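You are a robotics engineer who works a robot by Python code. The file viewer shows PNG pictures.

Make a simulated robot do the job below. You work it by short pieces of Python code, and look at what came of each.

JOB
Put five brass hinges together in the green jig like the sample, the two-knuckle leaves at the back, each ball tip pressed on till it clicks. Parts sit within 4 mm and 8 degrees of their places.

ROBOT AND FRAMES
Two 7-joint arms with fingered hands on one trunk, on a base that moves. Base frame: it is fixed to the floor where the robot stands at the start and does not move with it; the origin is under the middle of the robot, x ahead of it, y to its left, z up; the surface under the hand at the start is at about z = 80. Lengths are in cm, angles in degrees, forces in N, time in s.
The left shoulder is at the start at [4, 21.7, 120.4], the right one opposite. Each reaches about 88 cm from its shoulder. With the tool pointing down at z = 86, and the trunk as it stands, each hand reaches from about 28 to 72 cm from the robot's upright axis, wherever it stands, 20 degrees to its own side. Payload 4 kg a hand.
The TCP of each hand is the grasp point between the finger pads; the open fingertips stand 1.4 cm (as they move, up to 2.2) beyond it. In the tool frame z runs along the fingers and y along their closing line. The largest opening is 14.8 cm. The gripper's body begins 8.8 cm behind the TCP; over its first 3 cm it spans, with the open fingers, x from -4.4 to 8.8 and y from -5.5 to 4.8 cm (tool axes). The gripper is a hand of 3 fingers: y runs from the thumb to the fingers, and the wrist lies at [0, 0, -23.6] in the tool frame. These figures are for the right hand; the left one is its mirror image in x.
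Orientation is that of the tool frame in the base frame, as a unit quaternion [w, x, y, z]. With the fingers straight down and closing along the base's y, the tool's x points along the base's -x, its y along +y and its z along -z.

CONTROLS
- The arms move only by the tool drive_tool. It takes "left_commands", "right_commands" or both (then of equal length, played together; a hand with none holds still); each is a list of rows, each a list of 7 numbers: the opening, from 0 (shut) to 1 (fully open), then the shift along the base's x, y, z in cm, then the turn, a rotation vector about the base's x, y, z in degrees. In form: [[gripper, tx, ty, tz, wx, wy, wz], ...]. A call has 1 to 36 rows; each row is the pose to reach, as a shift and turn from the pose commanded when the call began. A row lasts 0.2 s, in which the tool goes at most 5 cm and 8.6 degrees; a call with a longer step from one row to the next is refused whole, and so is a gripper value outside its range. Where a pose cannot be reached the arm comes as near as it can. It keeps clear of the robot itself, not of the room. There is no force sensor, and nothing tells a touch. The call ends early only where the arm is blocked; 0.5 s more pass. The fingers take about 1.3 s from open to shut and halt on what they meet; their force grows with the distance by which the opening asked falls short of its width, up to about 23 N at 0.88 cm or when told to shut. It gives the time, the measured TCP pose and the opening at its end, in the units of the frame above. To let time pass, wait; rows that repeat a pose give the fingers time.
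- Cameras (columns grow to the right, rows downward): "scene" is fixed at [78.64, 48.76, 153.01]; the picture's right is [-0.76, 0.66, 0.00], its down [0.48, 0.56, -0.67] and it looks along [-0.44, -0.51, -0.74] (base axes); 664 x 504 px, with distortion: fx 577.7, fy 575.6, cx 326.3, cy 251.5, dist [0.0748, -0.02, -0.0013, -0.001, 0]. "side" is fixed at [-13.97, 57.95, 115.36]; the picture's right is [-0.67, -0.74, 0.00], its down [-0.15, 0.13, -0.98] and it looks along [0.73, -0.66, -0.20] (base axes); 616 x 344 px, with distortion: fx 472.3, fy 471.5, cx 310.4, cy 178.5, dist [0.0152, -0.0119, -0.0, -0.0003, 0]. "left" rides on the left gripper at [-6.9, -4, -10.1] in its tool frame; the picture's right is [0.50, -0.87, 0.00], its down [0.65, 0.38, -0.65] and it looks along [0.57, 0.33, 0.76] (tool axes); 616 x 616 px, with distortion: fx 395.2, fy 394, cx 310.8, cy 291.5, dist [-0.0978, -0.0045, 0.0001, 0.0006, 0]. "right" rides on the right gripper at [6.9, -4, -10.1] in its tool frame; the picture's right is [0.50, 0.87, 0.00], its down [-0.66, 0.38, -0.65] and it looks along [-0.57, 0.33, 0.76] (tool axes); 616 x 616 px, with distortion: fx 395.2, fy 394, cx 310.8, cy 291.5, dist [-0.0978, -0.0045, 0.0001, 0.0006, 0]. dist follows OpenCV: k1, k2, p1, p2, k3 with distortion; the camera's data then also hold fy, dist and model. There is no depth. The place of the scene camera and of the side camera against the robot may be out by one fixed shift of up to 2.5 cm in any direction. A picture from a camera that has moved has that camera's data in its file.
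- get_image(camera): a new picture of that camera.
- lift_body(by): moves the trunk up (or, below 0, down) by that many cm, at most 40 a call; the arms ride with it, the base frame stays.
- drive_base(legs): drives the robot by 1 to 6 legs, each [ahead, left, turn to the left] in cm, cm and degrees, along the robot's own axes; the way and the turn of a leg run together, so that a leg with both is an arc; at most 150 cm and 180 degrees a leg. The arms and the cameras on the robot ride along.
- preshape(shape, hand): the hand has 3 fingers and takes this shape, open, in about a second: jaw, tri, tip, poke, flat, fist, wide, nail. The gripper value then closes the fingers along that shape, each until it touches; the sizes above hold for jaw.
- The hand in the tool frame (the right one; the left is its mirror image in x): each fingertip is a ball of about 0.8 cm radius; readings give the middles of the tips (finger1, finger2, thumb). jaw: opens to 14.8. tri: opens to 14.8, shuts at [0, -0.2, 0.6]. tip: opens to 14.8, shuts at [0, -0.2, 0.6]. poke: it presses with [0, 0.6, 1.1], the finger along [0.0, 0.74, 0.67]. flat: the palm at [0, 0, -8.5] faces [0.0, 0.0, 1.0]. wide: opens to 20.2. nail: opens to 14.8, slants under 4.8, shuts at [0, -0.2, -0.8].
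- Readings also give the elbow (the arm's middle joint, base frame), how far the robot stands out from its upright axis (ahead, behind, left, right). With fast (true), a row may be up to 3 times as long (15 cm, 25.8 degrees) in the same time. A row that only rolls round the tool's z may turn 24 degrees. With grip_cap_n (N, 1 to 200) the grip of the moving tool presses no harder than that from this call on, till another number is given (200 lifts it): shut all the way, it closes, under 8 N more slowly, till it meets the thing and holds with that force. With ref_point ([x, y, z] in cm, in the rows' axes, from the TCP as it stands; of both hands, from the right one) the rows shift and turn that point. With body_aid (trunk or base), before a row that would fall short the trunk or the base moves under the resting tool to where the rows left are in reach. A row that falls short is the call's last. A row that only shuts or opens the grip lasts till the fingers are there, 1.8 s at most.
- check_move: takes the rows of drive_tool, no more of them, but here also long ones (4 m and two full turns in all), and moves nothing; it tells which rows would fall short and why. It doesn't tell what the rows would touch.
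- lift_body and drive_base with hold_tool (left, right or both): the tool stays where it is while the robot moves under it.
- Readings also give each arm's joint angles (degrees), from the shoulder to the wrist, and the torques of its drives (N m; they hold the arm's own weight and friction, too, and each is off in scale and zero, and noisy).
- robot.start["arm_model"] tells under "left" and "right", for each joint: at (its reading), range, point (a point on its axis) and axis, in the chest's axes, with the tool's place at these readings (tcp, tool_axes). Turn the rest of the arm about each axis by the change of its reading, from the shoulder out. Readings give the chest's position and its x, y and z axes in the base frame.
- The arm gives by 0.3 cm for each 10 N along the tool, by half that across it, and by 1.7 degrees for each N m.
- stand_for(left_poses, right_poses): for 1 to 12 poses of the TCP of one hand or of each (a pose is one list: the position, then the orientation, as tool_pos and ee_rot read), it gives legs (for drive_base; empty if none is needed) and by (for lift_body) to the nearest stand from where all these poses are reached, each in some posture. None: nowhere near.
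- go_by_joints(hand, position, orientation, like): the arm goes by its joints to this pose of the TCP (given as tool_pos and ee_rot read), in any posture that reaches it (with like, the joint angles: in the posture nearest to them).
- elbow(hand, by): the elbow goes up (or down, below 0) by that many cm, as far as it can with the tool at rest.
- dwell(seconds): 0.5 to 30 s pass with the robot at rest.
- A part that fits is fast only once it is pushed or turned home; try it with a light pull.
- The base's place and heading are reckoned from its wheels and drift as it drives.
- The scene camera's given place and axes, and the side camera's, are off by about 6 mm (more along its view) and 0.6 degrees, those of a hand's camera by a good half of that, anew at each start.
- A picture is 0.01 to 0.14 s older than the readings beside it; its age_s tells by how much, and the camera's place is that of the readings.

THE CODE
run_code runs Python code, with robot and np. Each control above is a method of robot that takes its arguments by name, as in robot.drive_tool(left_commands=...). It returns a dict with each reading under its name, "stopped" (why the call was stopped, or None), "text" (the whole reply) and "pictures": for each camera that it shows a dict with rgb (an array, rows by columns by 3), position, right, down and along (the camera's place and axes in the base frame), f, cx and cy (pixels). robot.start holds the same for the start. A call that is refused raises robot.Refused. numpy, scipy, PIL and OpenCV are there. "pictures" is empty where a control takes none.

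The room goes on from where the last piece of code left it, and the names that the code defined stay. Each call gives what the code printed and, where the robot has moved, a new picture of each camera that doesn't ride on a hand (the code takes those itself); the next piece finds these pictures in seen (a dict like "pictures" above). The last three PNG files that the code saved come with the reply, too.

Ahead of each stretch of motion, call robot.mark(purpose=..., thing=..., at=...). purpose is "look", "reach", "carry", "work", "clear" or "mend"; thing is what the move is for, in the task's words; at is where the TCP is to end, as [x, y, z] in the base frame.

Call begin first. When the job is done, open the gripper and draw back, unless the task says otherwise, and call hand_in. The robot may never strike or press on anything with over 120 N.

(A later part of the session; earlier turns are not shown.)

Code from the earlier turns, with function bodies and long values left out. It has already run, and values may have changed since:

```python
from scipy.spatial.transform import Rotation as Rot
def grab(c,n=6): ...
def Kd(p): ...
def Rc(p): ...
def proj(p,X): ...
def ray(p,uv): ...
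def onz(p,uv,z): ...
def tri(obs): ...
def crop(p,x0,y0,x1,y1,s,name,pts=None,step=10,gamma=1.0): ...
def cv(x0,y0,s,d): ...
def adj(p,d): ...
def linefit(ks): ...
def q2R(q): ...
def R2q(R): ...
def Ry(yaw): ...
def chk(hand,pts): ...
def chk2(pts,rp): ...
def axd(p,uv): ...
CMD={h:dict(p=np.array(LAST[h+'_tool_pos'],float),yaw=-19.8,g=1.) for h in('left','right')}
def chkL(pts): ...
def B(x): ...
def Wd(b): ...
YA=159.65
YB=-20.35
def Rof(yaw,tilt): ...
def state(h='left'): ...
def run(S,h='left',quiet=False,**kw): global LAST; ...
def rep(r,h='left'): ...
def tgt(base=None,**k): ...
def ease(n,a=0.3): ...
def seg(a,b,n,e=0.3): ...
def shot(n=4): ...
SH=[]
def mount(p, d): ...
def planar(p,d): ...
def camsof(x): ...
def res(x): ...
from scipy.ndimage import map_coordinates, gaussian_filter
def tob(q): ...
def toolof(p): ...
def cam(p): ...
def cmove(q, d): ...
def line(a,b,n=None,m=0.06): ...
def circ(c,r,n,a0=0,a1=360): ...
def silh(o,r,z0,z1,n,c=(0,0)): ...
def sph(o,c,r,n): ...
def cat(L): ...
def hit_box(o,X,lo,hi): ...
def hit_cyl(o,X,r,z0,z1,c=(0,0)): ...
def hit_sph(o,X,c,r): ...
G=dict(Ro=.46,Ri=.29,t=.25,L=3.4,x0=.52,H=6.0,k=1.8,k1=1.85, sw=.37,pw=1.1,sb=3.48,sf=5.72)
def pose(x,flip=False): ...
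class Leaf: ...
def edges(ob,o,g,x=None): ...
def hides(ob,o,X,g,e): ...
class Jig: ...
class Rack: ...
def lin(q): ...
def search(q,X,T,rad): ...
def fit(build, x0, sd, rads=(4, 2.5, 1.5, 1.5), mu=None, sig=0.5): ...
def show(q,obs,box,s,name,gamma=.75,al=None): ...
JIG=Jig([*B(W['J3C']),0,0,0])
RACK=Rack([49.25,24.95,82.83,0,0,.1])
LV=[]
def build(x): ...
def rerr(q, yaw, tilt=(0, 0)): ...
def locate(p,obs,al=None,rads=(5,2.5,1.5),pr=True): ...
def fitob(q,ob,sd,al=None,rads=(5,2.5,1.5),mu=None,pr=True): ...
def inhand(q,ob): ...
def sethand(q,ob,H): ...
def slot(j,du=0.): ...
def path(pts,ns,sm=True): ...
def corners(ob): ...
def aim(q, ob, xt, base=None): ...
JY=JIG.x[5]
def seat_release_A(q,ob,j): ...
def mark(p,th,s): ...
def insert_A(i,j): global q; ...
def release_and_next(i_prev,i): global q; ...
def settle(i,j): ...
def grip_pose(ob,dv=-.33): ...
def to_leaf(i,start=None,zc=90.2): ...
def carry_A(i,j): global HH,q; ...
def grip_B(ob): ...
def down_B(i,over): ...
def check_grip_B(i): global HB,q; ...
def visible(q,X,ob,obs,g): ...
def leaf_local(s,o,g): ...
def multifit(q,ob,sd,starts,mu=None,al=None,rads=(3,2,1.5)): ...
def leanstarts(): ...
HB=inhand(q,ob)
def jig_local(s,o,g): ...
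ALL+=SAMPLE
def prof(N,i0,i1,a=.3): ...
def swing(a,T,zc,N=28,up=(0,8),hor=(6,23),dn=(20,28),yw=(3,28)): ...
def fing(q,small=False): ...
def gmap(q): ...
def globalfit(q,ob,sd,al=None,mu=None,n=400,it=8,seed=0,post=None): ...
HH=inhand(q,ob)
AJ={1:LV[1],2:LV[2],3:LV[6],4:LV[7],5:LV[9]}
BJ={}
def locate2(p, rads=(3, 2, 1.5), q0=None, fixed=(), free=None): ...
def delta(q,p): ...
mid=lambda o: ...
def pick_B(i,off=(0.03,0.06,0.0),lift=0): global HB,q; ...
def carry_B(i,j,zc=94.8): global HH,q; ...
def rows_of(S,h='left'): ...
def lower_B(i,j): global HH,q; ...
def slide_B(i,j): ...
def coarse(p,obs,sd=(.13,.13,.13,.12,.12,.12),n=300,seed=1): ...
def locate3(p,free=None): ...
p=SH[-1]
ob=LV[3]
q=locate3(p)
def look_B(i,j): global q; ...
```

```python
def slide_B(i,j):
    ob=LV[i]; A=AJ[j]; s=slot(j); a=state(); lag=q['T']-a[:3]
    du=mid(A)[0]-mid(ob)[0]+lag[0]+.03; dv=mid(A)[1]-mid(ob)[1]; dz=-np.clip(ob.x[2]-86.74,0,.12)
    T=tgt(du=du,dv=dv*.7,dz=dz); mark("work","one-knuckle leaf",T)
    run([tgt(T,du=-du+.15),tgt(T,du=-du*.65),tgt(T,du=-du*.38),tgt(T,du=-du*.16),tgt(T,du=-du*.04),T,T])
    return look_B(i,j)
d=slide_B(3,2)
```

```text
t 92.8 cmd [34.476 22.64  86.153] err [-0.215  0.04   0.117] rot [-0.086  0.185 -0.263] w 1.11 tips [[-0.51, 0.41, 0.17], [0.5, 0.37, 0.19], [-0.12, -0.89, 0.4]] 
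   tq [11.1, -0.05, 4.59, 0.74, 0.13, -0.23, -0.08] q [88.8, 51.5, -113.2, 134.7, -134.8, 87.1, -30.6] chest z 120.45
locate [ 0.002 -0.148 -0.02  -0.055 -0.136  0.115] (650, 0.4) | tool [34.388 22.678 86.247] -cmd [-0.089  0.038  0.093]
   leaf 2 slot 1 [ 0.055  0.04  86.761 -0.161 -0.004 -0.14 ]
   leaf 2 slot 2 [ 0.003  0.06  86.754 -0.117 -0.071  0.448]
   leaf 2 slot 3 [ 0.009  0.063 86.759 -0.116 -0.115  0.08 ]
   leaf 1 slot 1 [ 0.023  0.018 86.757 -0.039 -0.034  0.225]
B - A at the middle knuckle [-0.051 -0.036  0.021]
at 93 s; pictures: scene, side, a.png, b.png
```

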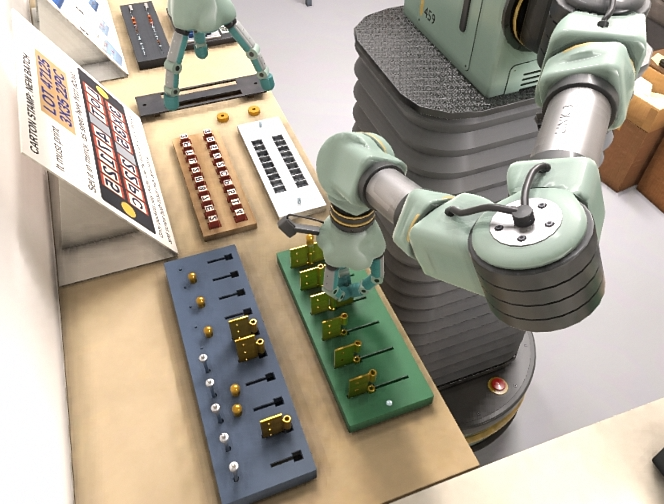

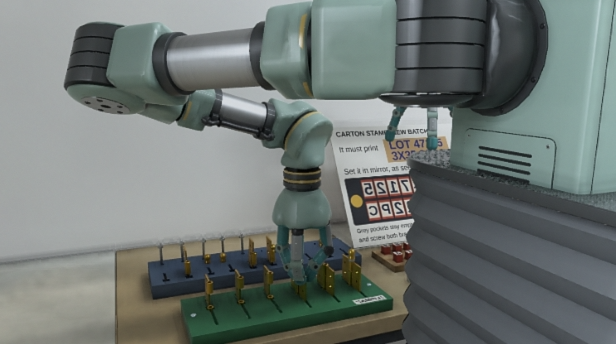

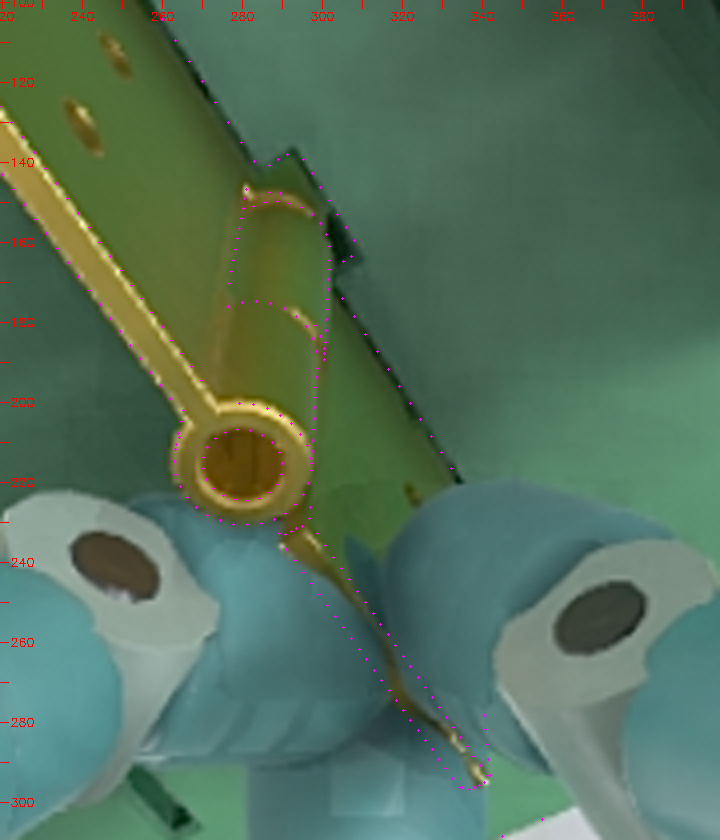

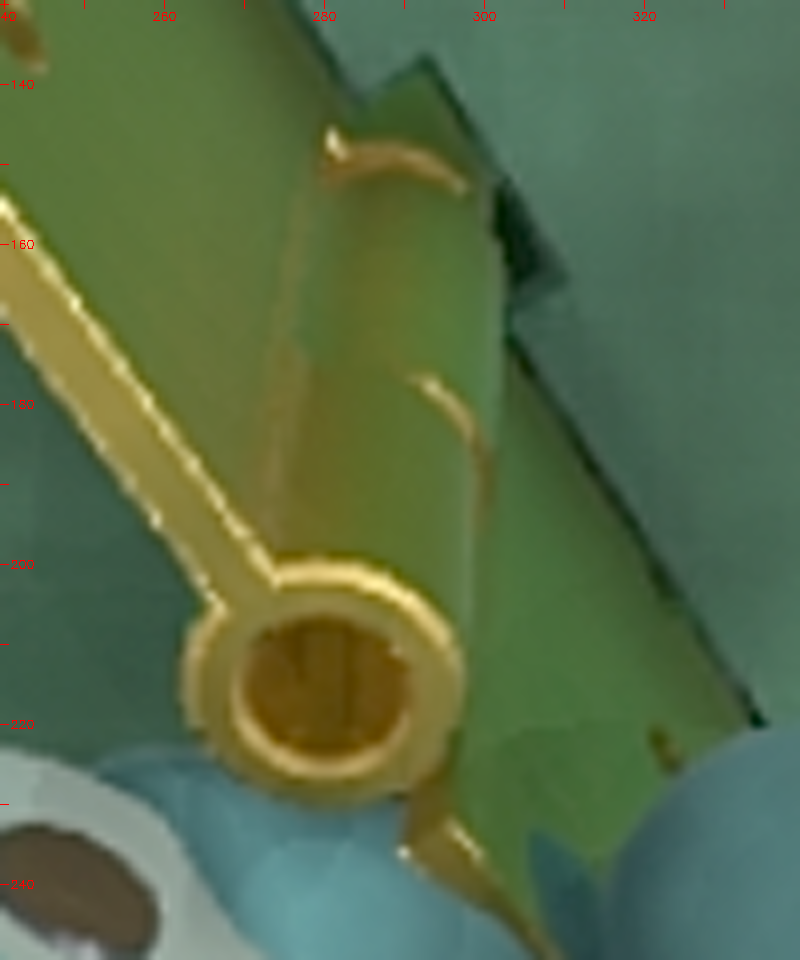

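```python
def release_B(i,j,du=0.):
    T=tgt(du=du); rel=tgt(T,w=1.9,du=-.12,dv=.35+HH[0][1]); up=tgt(rel,z=88.4,tu=0,tv=0)
    mark("clear","one-knuckle leaf",up); run([tgt(T,w=1.6),rel,(rel+up)/2,up],quiet=True); BJ[j]=LV[i]
def pick_B(i,off=(0.02,0.05,-0.02)):
    global q,HB
    ob=LV[i]; vg=ob.x[1]+np.radians(ob.x[3])*1.3
    g=np.r_[np.array([ob.x[0]+2.28,vg-.34,87.26])-off,YA+.4,0,0,0]; pre=tgt(g,w=2.0); over=tgt(pre,z=89.9)
    a=state(); N=27
    S=swing(a,over,92.0,N=N,up=(0,5),hor=(2,24),dn=(19,27),yw=(1,27))
    S+=[tgt(pre,dz=1.7),tgt(pre,dz=.7),pre,tgt(pre,w=1.2),g,g,g]
    c=robot.check_move(left_commands=rows_of(S))['text']; print(c.split('\n')[0])
    if not c.startswith('every'): return False
    mark("reach","one-knuckle leaf",g); run(S)
    p=shot(); q=locate(p,[RACK],rads=(8,5,2.5,1.5)); globalfit(q,ob,[.1,.15,.02,2,.7,1.5]); HB=inhand(q,ob); print(HB[0],HB[1].as_euler('xyz',degrees=True))
    show(q,ALL,(200,90,420,330),3,'c.png'); return abs(HB[0][0]+2.28)<.2
def carry_B(i,j,zc=94.8):
    global q,HH
    ob=LV[i]; s=slot(j,-1.6); H=HB
    T=np.r_[np.array([s[0]+H[0][0],s[1]+.3,82.24+1.1+6+H[0][2]])-[-.12,.04,-.02],YB+.0,0,-.7,0]
    S=swing(state(),T,zc)+[T]; c=robot.check_move(left_commands=rows_of(S))['text']; print(c.split('\n')[0])
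    if not c.startswith('every'): return
    mark("carry","one-knuckle leaf",tgt(T,z=86.4)); run(S); ob.flip=True
    p=shot(); q=cam(p); sethand(q,ob,H); q=locate3(p); sethand(q,ob,H)
    ob.x[1]=q['T'][1]-.33; ob.x[3]=0; ob.x[5]=0; print('expected',ob.x)
    globalfit(q,ob,[.12,.15,.04,2.5,1,2.5],n=600); HH=inhand(q,ob); print('in hand',HH[0],HH[1].as_euler('xyz',degrees=True)); print(corners(ob),s)
    show(q,ALL,(220,40,400,310),5,'a.png')
def lower_B(i,j):
    global q,HH
    ob=LV[i]; s=slot(j,-1.55); T=aim(q,ob,[s[0],s[1],86.72,0,0,JY]); a=state()
    T[:3]+=.7*((q['T']-a[:3])-np.array([0.03,.04,0]))
    mark("carry","one-knuckle leaf",T); h=a[2]-T[2]
    run([(a+tgt(T,dz=h-.2))/2,tgt(T,dz=2.15),tgt(T,dz=1.8),tgt(T,dz=1.45),tgt(T,dz=1.0),tgt(T,dz=.5),tgt(T,dz=.15),T])
    p=shot(); q=cam(p); sethand(q,ob,HH); q=locate3(p); sethand(q,ob,HH); ex=ob.x.copy(); print('expected',ob.x)
    globalfit(q,ob,[.08,.08,.03,1,.5,1]); HH=inhand(q,ob); print('in hand',HH[0],HH[1].as_euler('xyz',degrees=True),'off the slot',ob.x[:3]-np.r_[s[:2],86.74])
    show(q,ALL,(220,60,400,310),4,'c.png'); return abs(ob.x[2]-86.75)<.11 and abs(ob.x[4])<1 and abs(ob.x[3])<1.5
release_B(3,2,.02)
if pick_B(4): carry_B(4,3)
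```

```text
every row is in reach
t 102.4 cmd [51.518 22.731 87.28 ] err [-0.163  0.072  0.01 ] rot [-0.154  0.205 -0.332] w 1.28 tips [[-0.47, 0.36, 0.27], [0.57, 0.41, 0.24], [0.04, -0.93, 0.23]] 
   tq [16.0, 2.3, 6.3, 1.25, 0.18, -0.05, -0.03] q [73.1, 40.4, -81.3, 95.7, -137.5, 107.8, 109.5] chest z 120.63
locate [-0.059 -0.126 -0.048 -0.089 -0.257 -0.1  ] sd [0.005 0.006 0.007] (195, 0.4) | tool [51.506 22.791 87.185] -cmd [-0.012  0.061 -0.095]
fit [49.224 23.057 87.626 -0.912 -1.398 -0.323] sd [0.011 0.009 0.018 0.162 0.167 0.19 ] (131, 0.49) score 109 of 163
[-2.282 -0.268 -0.443] [179.133   1.339   0.383]
every row is in reach
t 108.5 cmd [32.938 27.64  88.917] err [-0.074  0.132  0.013] rot [-0.279  0.301  0.18 ] w 1.27 tips [[-0.47, 0.36, 0.27], [0.57, 0.41, 0.24], [0.04, -0.93, 0.23]] 
   tq [9.83, 0.32, 4.69, 1.18, 0.09, -0.2, -0.11] q [91.9, 62.6, -111.0, 137.6, -131.6, 90.8, -40.6] chest z 120.48
locate [ 0.063 -0.109  0.126  0.002 -0.059  0.073] (1032, 0.36) | tool [32.963 27.692 88.915] -cmd [ 0.025  0.052 -0.002]
   leaf 2 slot 2 [ 0.017  0.032 86.759 -0.219 -0.03  -1.173]
   leaf 2 slot 3 [ 0.037 -0.024 86.754  0.091  0.028  0.197]
   leaf 2 slot 4 [ 0.011 -0.056 86.751  0.402 -0.04   0.353]
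   leaf 2 slot 5 [-0.091 -0.061 86.753  0.412 -0.025  0.906]
   leaf 1 slot 2 [-0.056 -0.014 86.758 -0.065 -0.048 -0.498]
expected [35.24  27.362 89.384  0.     0.693  0.   ]
fit [35.267 27.416 89.441  0.552  0.582  1.242] sd [0.014 0.009 0.025 0.08  0.219 0.154] (148, 0.5) score 106 of 196
in hand [-2.309 -0.286 -0.499] [179.27    1.217  -1.037]
[[35.205 27.473 83.441]
 [31.8   27.399 83.475]] [35.099 27.38  82.241]
at 109 s; pictures: scene, side, c.png, a.png
```

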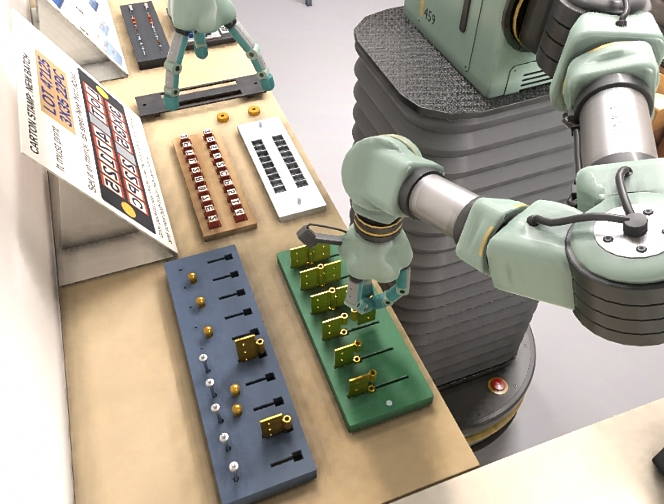

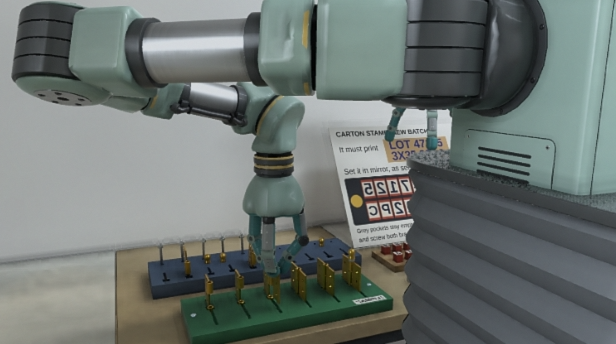

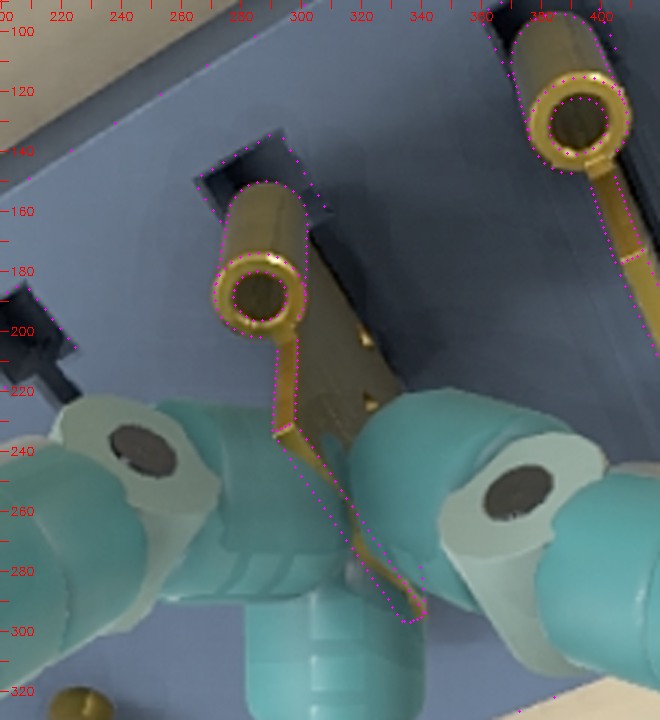

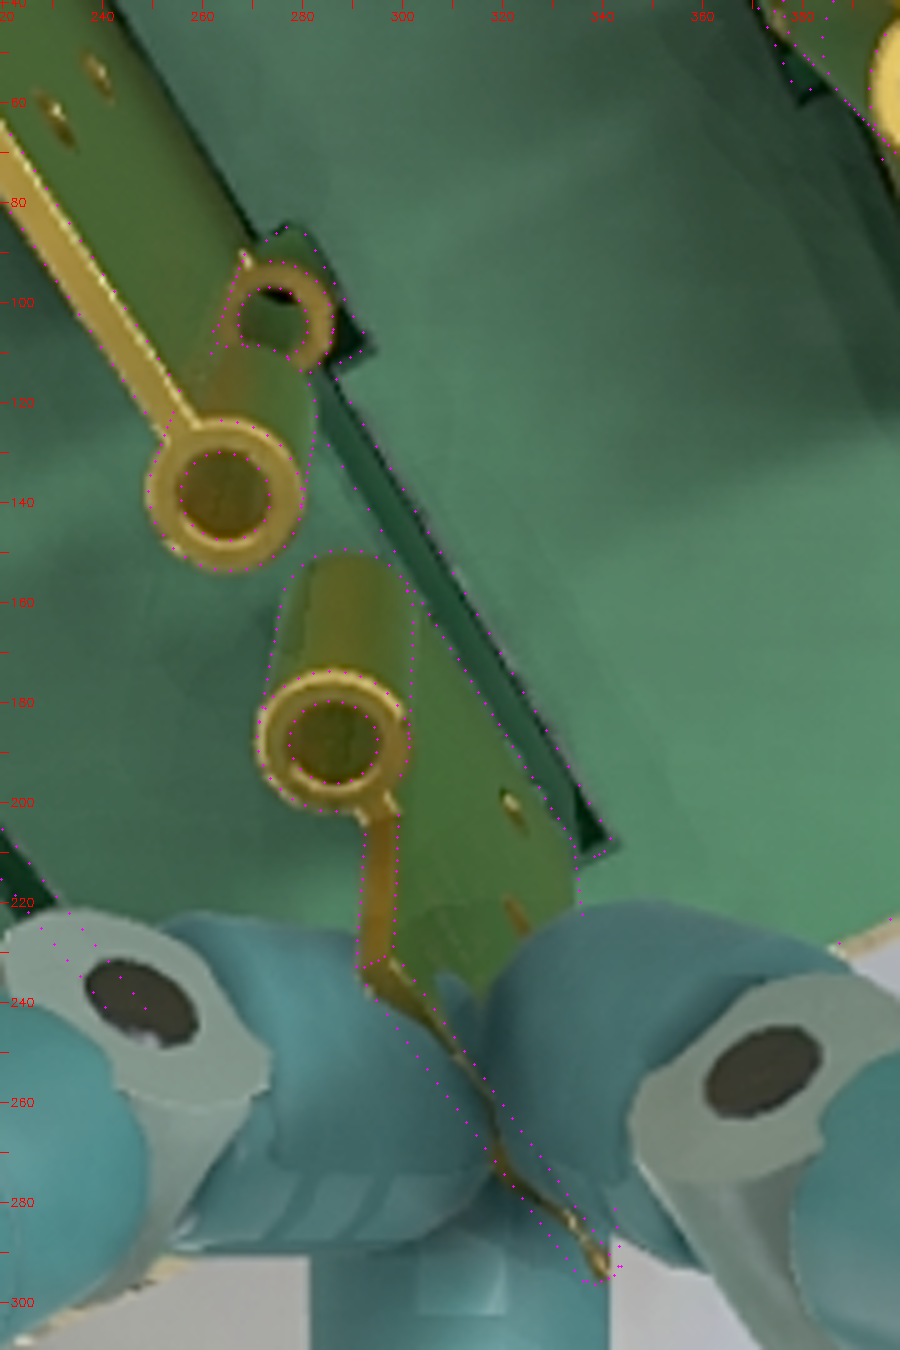

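```python
def slide_B(i,j):
    ob=LV[i]; A=AJ[j]; s=slot(j); a=state(); lag=q['T']-a[:3]
    du=mid(A)[0]-mid(ob)[0]+lag[0]+.09; dv=mid(A)[1]-mid(ob)[1]; dz=-np.clip(ob.x[2]-86.76,0,.1)
    T=tgt(du=du,dv=dv*.7,dz=dz); mark("work","one-knuckle leaf",T)
    run([tgt(T,du=-du+.15),tgt(T,du=-du*.65),tgt(T,du=-du*.38),tgt(T,du=-du*.16),tgt(T,du=-du*.04),T,T])
    return look_B(i,j)
if lower_B(4,3): d=slide_B(4,3)
```

```text
t 110.5 cmd [32.827 27.649 86.168] err [-0.187  0.061  0.172] rot [-0.162  0.108  0.057] w 1.27 tips [[-0.47, 0.36, 0.27], [0.57, 0.41, 0.24], [0.04, -0.93, 0.23]] 
   tq [9.94, 0.16, 4.6, 1.02, 0.03, -0.19, -0.01] q [87.7, 62.4, -112.3, 136.5, -135.7, 87.4, -39.7] chest z 120.49
locate [-0.005 -0.013  0.046 -0.029 -0.053  0.052] (855, 0.42) | tool [32.854 27.71  86.209] -cmd [0.027 0.061 0.04 ]
   leaf 2 slot 2 [ 0.033  0.046 86.76  -0.017 -0.001 -1.073]
   leaf 2 slot 3 [ 0.037 -0.021 86.752  0.18   0.007  0.464]
   leaf 2 slot 4 [ 0.005 -0.052 86.754  0.307 -0.055  0.174]
   leaf 2 slot 5 [-0.086 -0.084 86.757  0.44   0.034  0.911]
   leaf 1 slot 2 [-0.061  0.011 86.756 -0.117 -0.031 -0.245]
expected [35.148 27.393 86.758  0.029  0.065  0.099]
fit [35.168 27.395 86.777 -0.351  0.55   0.042] sd [0.011 0.009 0.02  0.169 0.183 0.247] (132, 0.43) score 103 of 163
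in hand [-2.329 -0.284 -0.517] [179.651   1.703  -0.983] off the slot [0.018 0.015 0.037]
t 112.2 cmd [34.541 27.647 86.152] err [-0.226  0.065  0.218] rot [-0.143 -0.005  0.057] w 1.27 tips [[-0.47, 0.36, 0.27], [0.57, 0.41, 0.24], [0.04, -0.93, 0.23]] 
   tq [10.57, -0.25, 4.95, 0.64, 0.06, -0.27, -0.05] q [87.9, 61.1, -111.5, 133.4, -133.8, 86.9, -41.6] chest z 120.48
locate [ 0.165 -0.141  0.126 -0.222 -0.075  0.043] (680, 0.45) | tool [34.493 27.675 86.255] -cmd [-0.048  0.028  0.103]
   leaf 2 slot 2 [-0.002  0.071 86.761 -0.079 -0.023 -0.421]
   leaf 2 slot 3 [ 0.021  0.044 86.754 -0.805 -0.032  0.308]
   leaf 2 slot 4 [-0.005  0.033 86.759 -0.05  -0.079 -0.064]
   leaf 1 slot 2 [-0.097  0.04  86.758 -0.081 -0.031 -0.319]
B - A at the middle knuckle [ 0.059 -0.053  0.073]
at 112 s; pictures: scene, side, c.png, a.png, b.png
```

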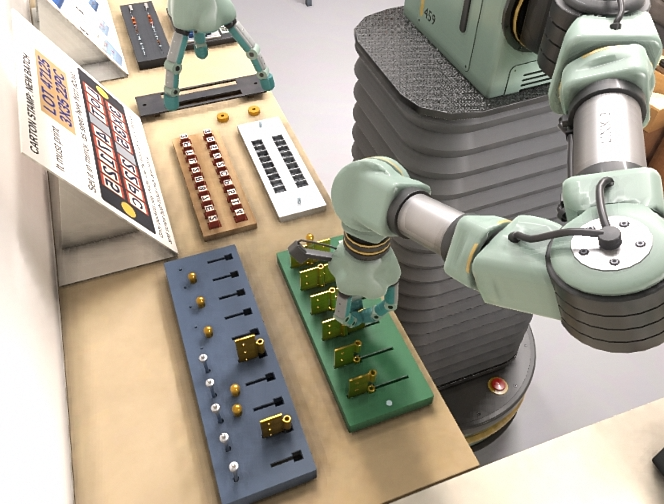

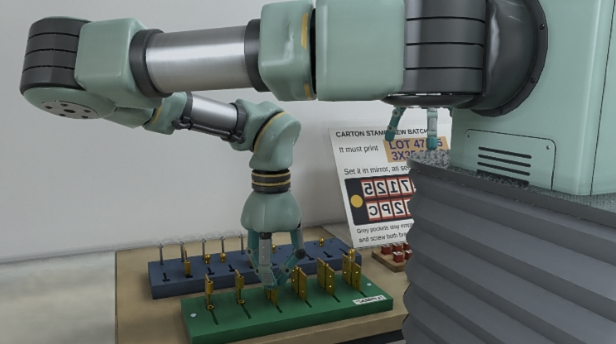

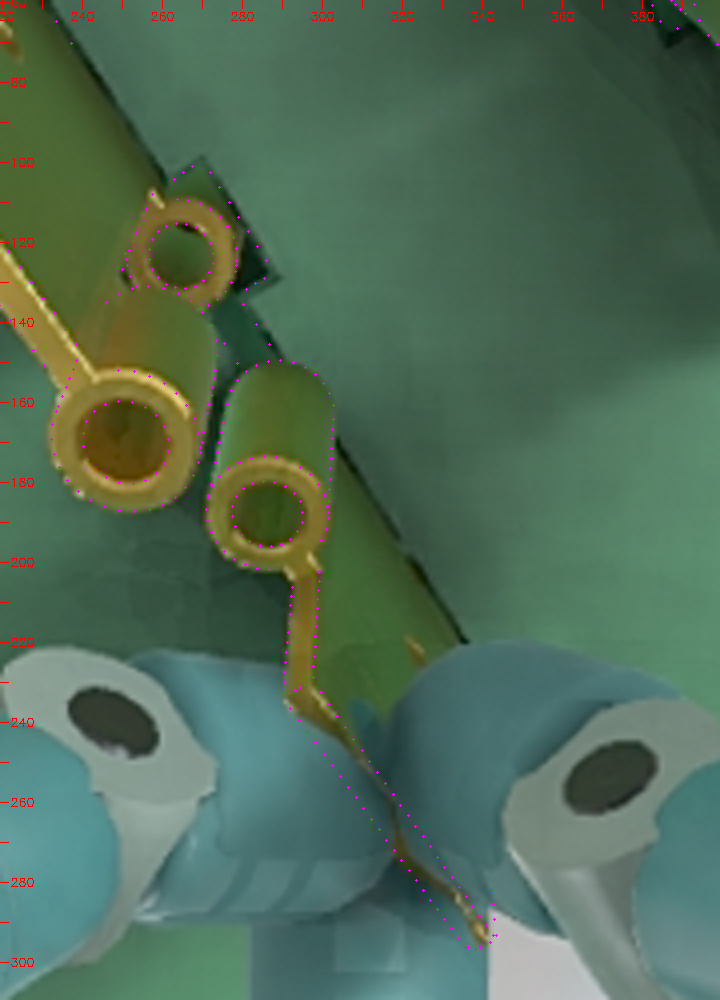

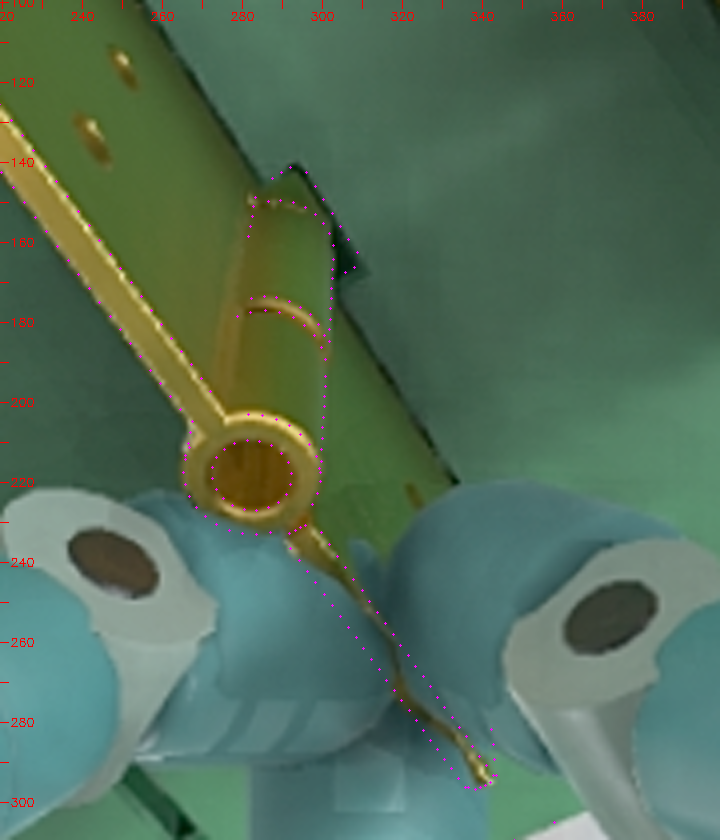

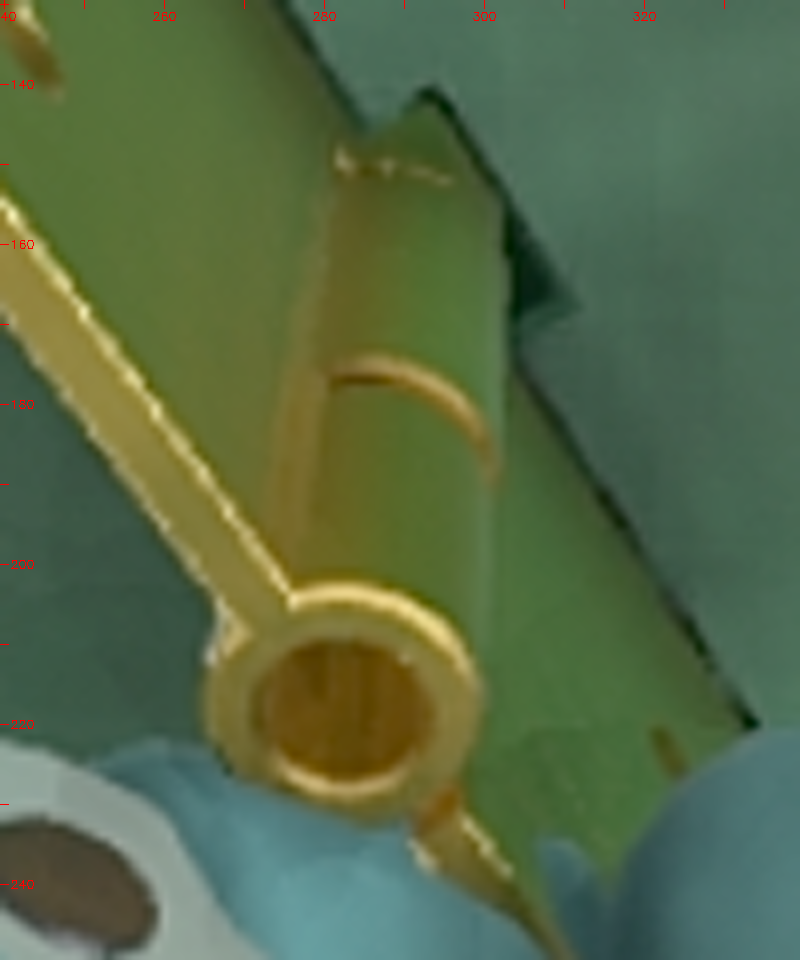

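```python
release_B(4,3,0)
if pick_B(5): carry_B(5,4)
```

```text
every row is in reach
t 121.7 cmd [51.518 26.301 87.28 ] err [-0.072  0.055 -0.02 ] rot [ 0.     0.    -0.199] w 1.24 tips [[-0.52, 0.49, 0.23], [0.66, 0.35, 0.12], [0.01, -0.91, 0.38]] 
   tq [16.45, 1.2, 6.42, 1.07, 0.32, -0.11, -0.04] q [74.1, 44.5, -82.4, 95.2, -135.3, 105.8, 106.4] chest z 120.47
locate [ 0.024  0.063 -0.025  0.014 -0.107 -0.028] sd [0.005 0.005 0.008] (201, 0.46) | tool [51.508 26.429 87.193] -cmd [-0.009  0.129 -0.087]
fit [49.368 26.654 87.638  2.547  0.02  -0.813] sd [0.011 0.009 0.018 0.161 0.178 0.182] (128, 0.43) score 106 of 160
[-2.14  -0.234 -0.444] [-177.579   -0.025    1.016]
every row is in reach
t 127.8 cmd [33.061 32.64  88.916] err [-0.133  0.019  0.164] rot [-0.217 -0.038 -0.046] w 1.23 tips [[-0.52, 0.49, 0.23], [0.66, 0.35, 0.12], [0.01, -0.91, 0.38]] 
   tq [8.49, 0.21, 4.68, 1.29, 0.1, -0.18, -0.08] q [91.3, 71.5, -109.4, 134.7, -130.6, 91.2, -52.8] chest z 120.31
locate [ 0.078 -0.079 -0.001  0.103 -0.077  0.125] (785, 0.37) | tool [33.077 32.668 88.947] -cmd [0.016 0.028 0.031]
   leaf 2 slot 3 [ 0.049  0.012 86.761 -0.038 -0.021 -1.282]
   leaf 2 slot 4 [ 0.023 -0.047 86.752  0.179  0.019  0.201]
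   leaf 2 slot 5 [-0.094 -0.061 86.752  0.189 -0.045  0.794]
   leaf 1 slot 3 [ 0.083 -0.022 86.759 -0.143 -0.005 -0.784]
expected [35.211 32.338 89.42   0.    -0.774  0.   ]
fit [35.224 32.409 89.424 -0.314 -0.546 -0.508] sd [0.014 0.009 0.026 0.067 0.189 0.113] (162, 0.47) score 115 of 195
in hand [-2.153 -0.262 -0.447] [-179.858    0.224    0.547]
[[35.281 32.376 83.424]
 [31.875 32.406 83.392]] [35.081 32.38  82.241]
at 128 s; pictures: scene, side, c.png, a.png
```

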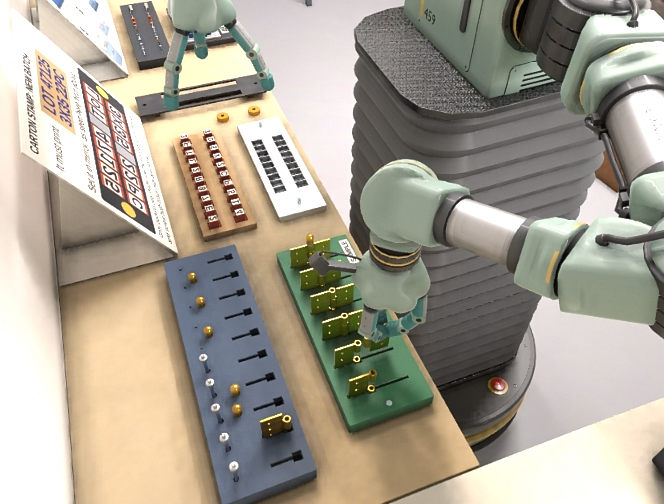

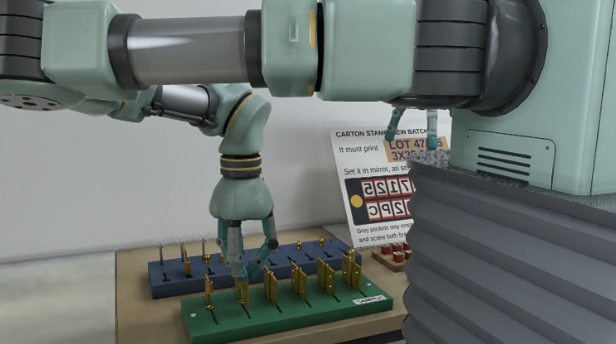

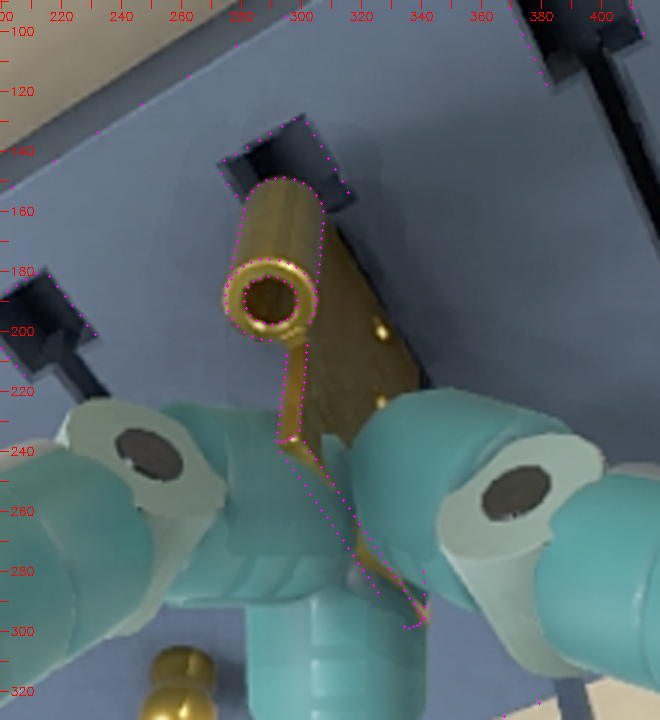

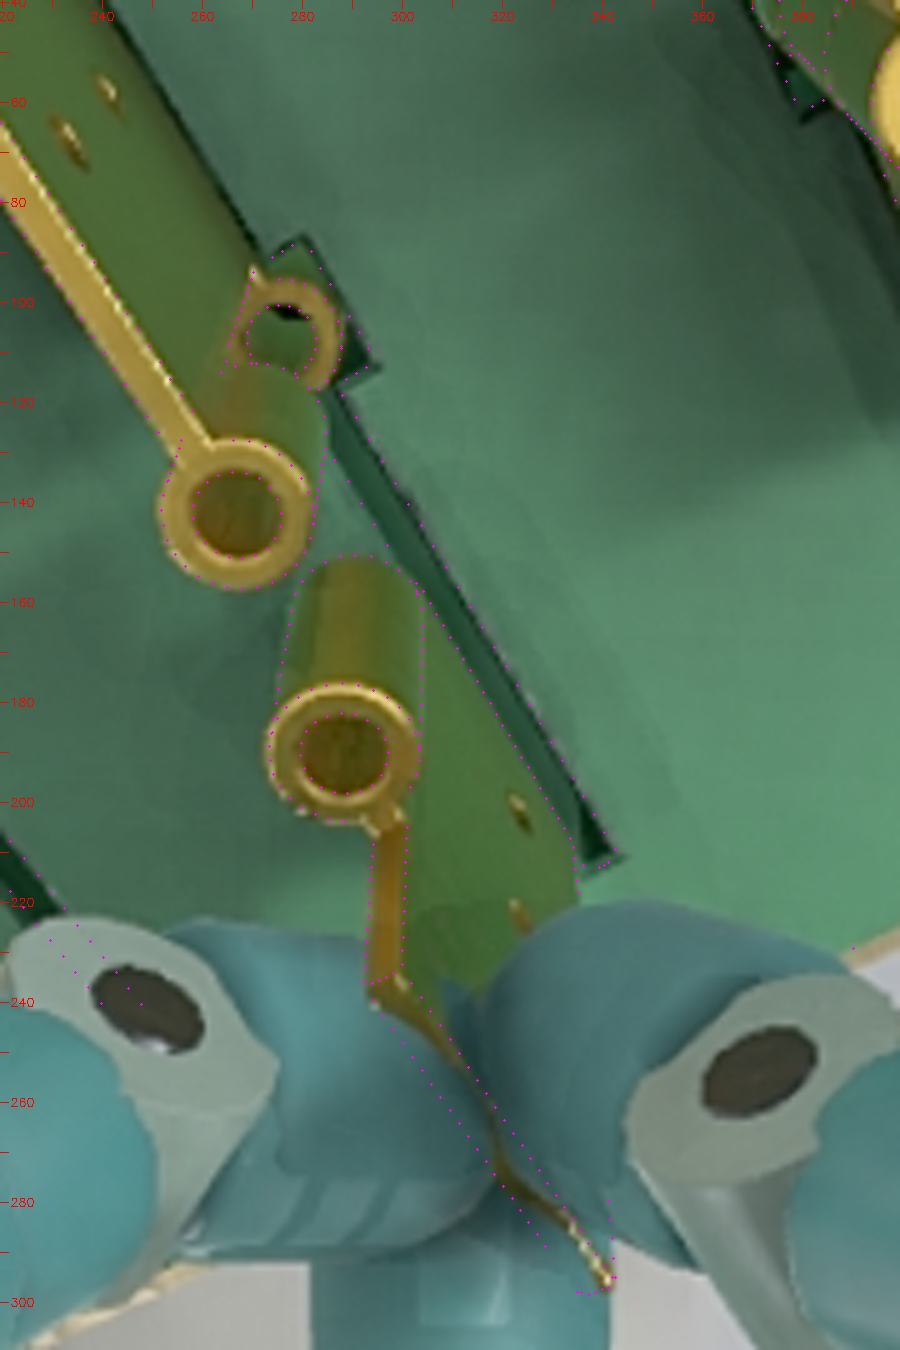

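```python
def slide_B(i,j):
    ob=LV[i]; A=AJ[j]; s=slot(j); a=state(); lag=q['T']-a[:3]
    du=mid(A)[0]-mid(ob)[0]+lag[0]+.07; dv=mid(A)[1]-mid(ob)[1]; dz=-np.clip(ob.x[2]-86.77,0,.1)
    T=tgt(du=du,dv=dv*.7+.015,dz=dz); mark("work","one-knuckle leaf",T)
    run([tgt(T,du=-du+.15),tgt(T,du=-du*.65),tgt(T,du=-du*.38),tgt(T,du=-du*.16),tgt(T,du=-du*.04),T,T])
    return look_B(i,j)
if lower_B(5,4): d=slide_B(5,4)
```

```text
t 129.6 cmd [32.951 32.578 86.256] err [0.01  0.05  0.114] rot [ 0.041  0.102 -0.066] w 1.23 tips [[-0.52, 0.49, 0.23], [0.66, 0.35, 0.12], [0.01, -0.91, 0.38]] 
   tq [8.91, 1.26, 4.61, 1.22, 0.13, -0.15, 0.0] q [87.3, 69.8, -110.5, 133.1, -133.4, 88.6, -49.9] chest z 120.31
locate [ 0.036 -0.125  0.048  0.095 -0.018  0.114] (615, 0.46) | tool [32.972 32.569 86.3  ] -cmd [ 0.021 -0.009  0.044]
   leaf 2 slot 3 [ 0.086 -0.002 86.762  0.411 -0.051 -0.693]
   leaf 2 slot 4 [ 0.031 -0.057 86.75   0.21  -0.069  0.289]
   leaf 2 slot 5 [-0.09  -0.069 86.749  0.514  0.006  0.89 ]
expected [35.127 32.332 86.748  0.387  0.144  0.218]
fit [35.135 32.331 86.764  0.455  0.179  0.283] sd [0.013 0.01  0.023 0.173 0.186 0.177] (130, 0.55) score 98 of 161
in hand [-2.16  -0.263 -0.463] [-179.926    0.259    0.482] off the slot [ 0.004 -0.05   0.024]
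t 131.2 cmd [34.632 32.583 86.256] err [-0.184  0.117  0.014] rot [ 0.041  0.102 -0.066] w 1.23 tips [[-0.52, 0.49, 0.23], [0.66, 0.35, 0.12], [0.01, -0.91, 0.38]] 
   tq [10.42, 0.31, 5.71, 0.94, 0.24, -0.05, -0.09] q [87.4, 68.2, -109.8, 129.8, -131.8, 88.2, -51.6] chest z 120.31
locate [-0.041 -0.067  0.042 -0.19  -0.055 -0.036] (662, 0.42) | tool [34.574 32.657 86.254] -cmd [-0.058  0.074 -0.002]
   leaf 2 slot 3 [ 0.025  0.021 86.761 -0.091  0.03  -0.308]
   leaf 2 slot 4 [ 0.01   0.    86.75  -0.491  0.043  0.041]
   leaf 2 slot 5 [-0.091  0.014 86.759 -0.362 -0.011 -0.023]
   leaf 1 slot 3 [-0.021  0.012 86.758  0.168 -0.047 -0.616]
B - A at the middle knuckle [ 0.04   0.063 -0.03 ]
at 131 s; pictures: scene, side, c.png, a.png, b.png
```

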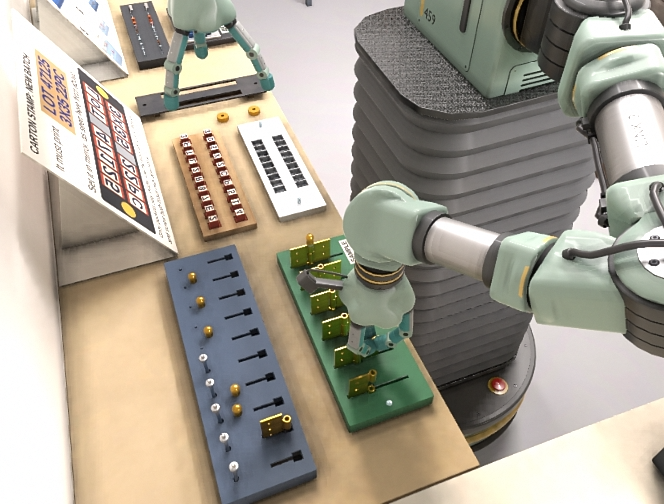

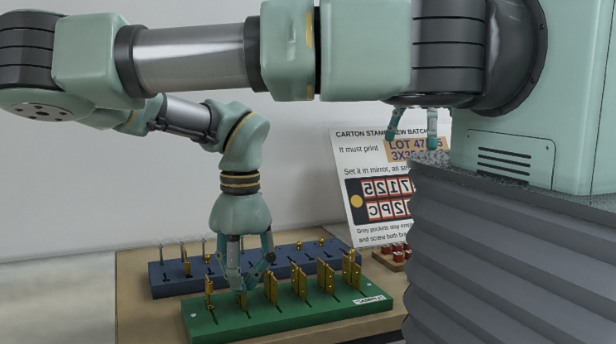

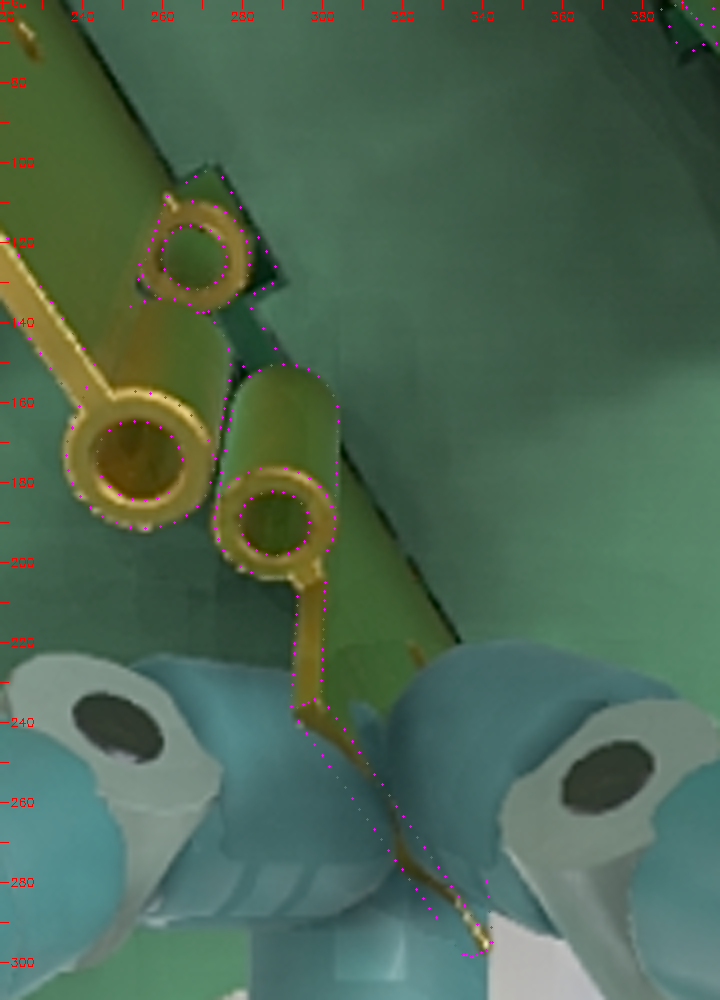

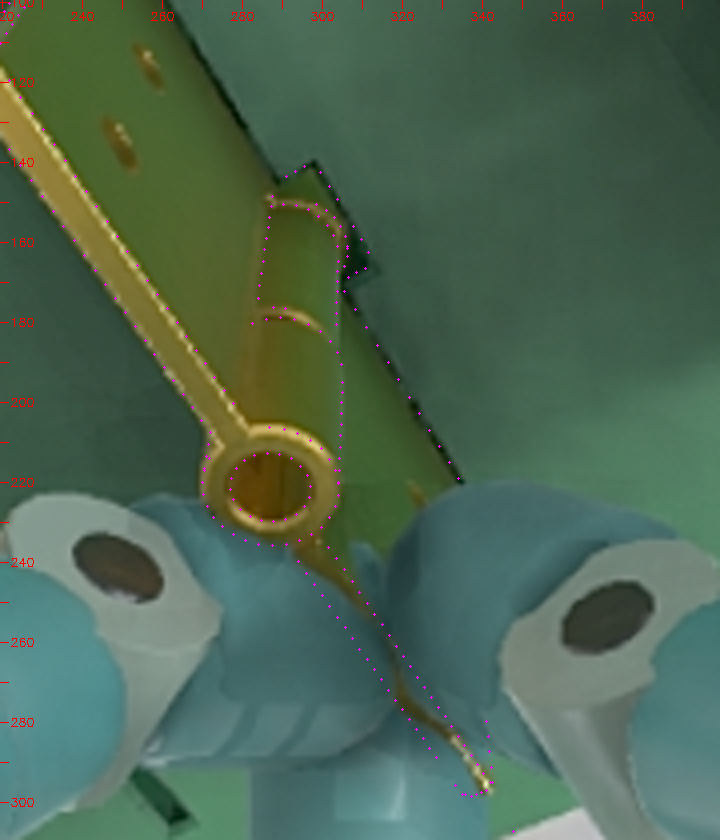

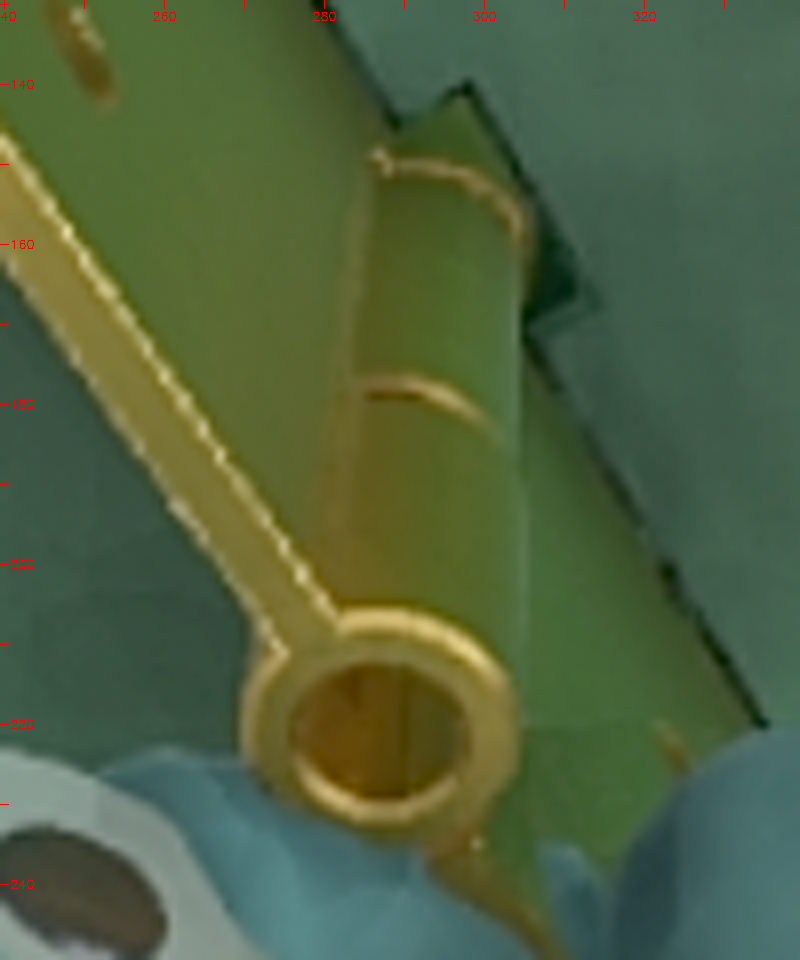

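```python
release_B(5,4,0)
if pick_B(8,off=(.02,.14,-.05)): carry_B(8,5,94.5)
```

```text
every row is in reach
t 141.0 cmd [51.478 38.66  87.31 ] err [-0.068  0.097  0.05 ] rot [-0.113 -0.021 -0.086] w 0.37 tips [[-0.57, 0.4, 0.64], [0.82, 0.4, 0.69], [0.01, -1.36, 0.58]] 
   tq [14.33, 2.92, 5.75, 0.58, 0.19, -0.08, -0.05] q [75.3, 55.8, -84.3, 87.6, -128.7, 99.8, 91.0] chest z 120.42
locate [-0.037 -0.058 -0.033  0.017 -0.155 -0.066] sd [0.006 0.005 0.009] (198, 0.4) | tool [51.591 38.776 87.245] -cmd [ 0.113  0.116 -0.065]
fit [49.269 39.293 87.576 -3.388 -0.157 -1.254] sd [0.01  0.007 0.015 0.137 0.162 0.127] (162, 0.41) score 148 of 170
[-2.318 -0.529 -0.339] [176.828   0.016   1.591]
every row is in reach
t 147.3 cmd [32.864 37.64  89.021] err [-0.119  0.028  0.109] rot [ 0.102  0.136 -0.044] w 0.38 tips [[-0.41, 0.28, 0.53], [0.62, 0.28, 0.42], [-0.02, -1.05, 0.57]] 
   tq [7.34, 0.52, 5.3, 0.67, 0.25, -0.2, -0.1] q [90.4, 78.9, -107.3, 130.7, -129.1, 91.8, -64.7] chest z 120.24
locate [ 0.092 -0.031  0.038 -0.081 -0.046  0.096] (512, 0.34) | tool [32.916 37.662 88.994] -cmd [ 0.052  0.022 -0.027]
   leaf 2 slot 4 [ 0.074 -0.018 86.759  0.832  0.014 -0.641]
   leaf 2 slot 5 [-0.053 -0.043 86.756  0.089  0.025  0.508]
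   leaf 1 slot 4 [ 0.14   0.044 86.759  0.125 -0.027  0.239]
expected [35.231 37.332 89.359  0.    -0.665  0.   ]
fit [35.211 37.306 89.447  1.21   0.577  0.675] sd [0.012 0.008 0.021 0.067 0.175 0.113] (176, 0.48) score 125 of 194
in hand [-2.299 -0.356 -0.427] [178.793   1.208  -0.656]
[[35.15  37.433 83.448]
 [31.744 37.392 83.482]] [35.062 37.38  82.241]
at 147 s; pictures: scene, side, c.png, a.png
```

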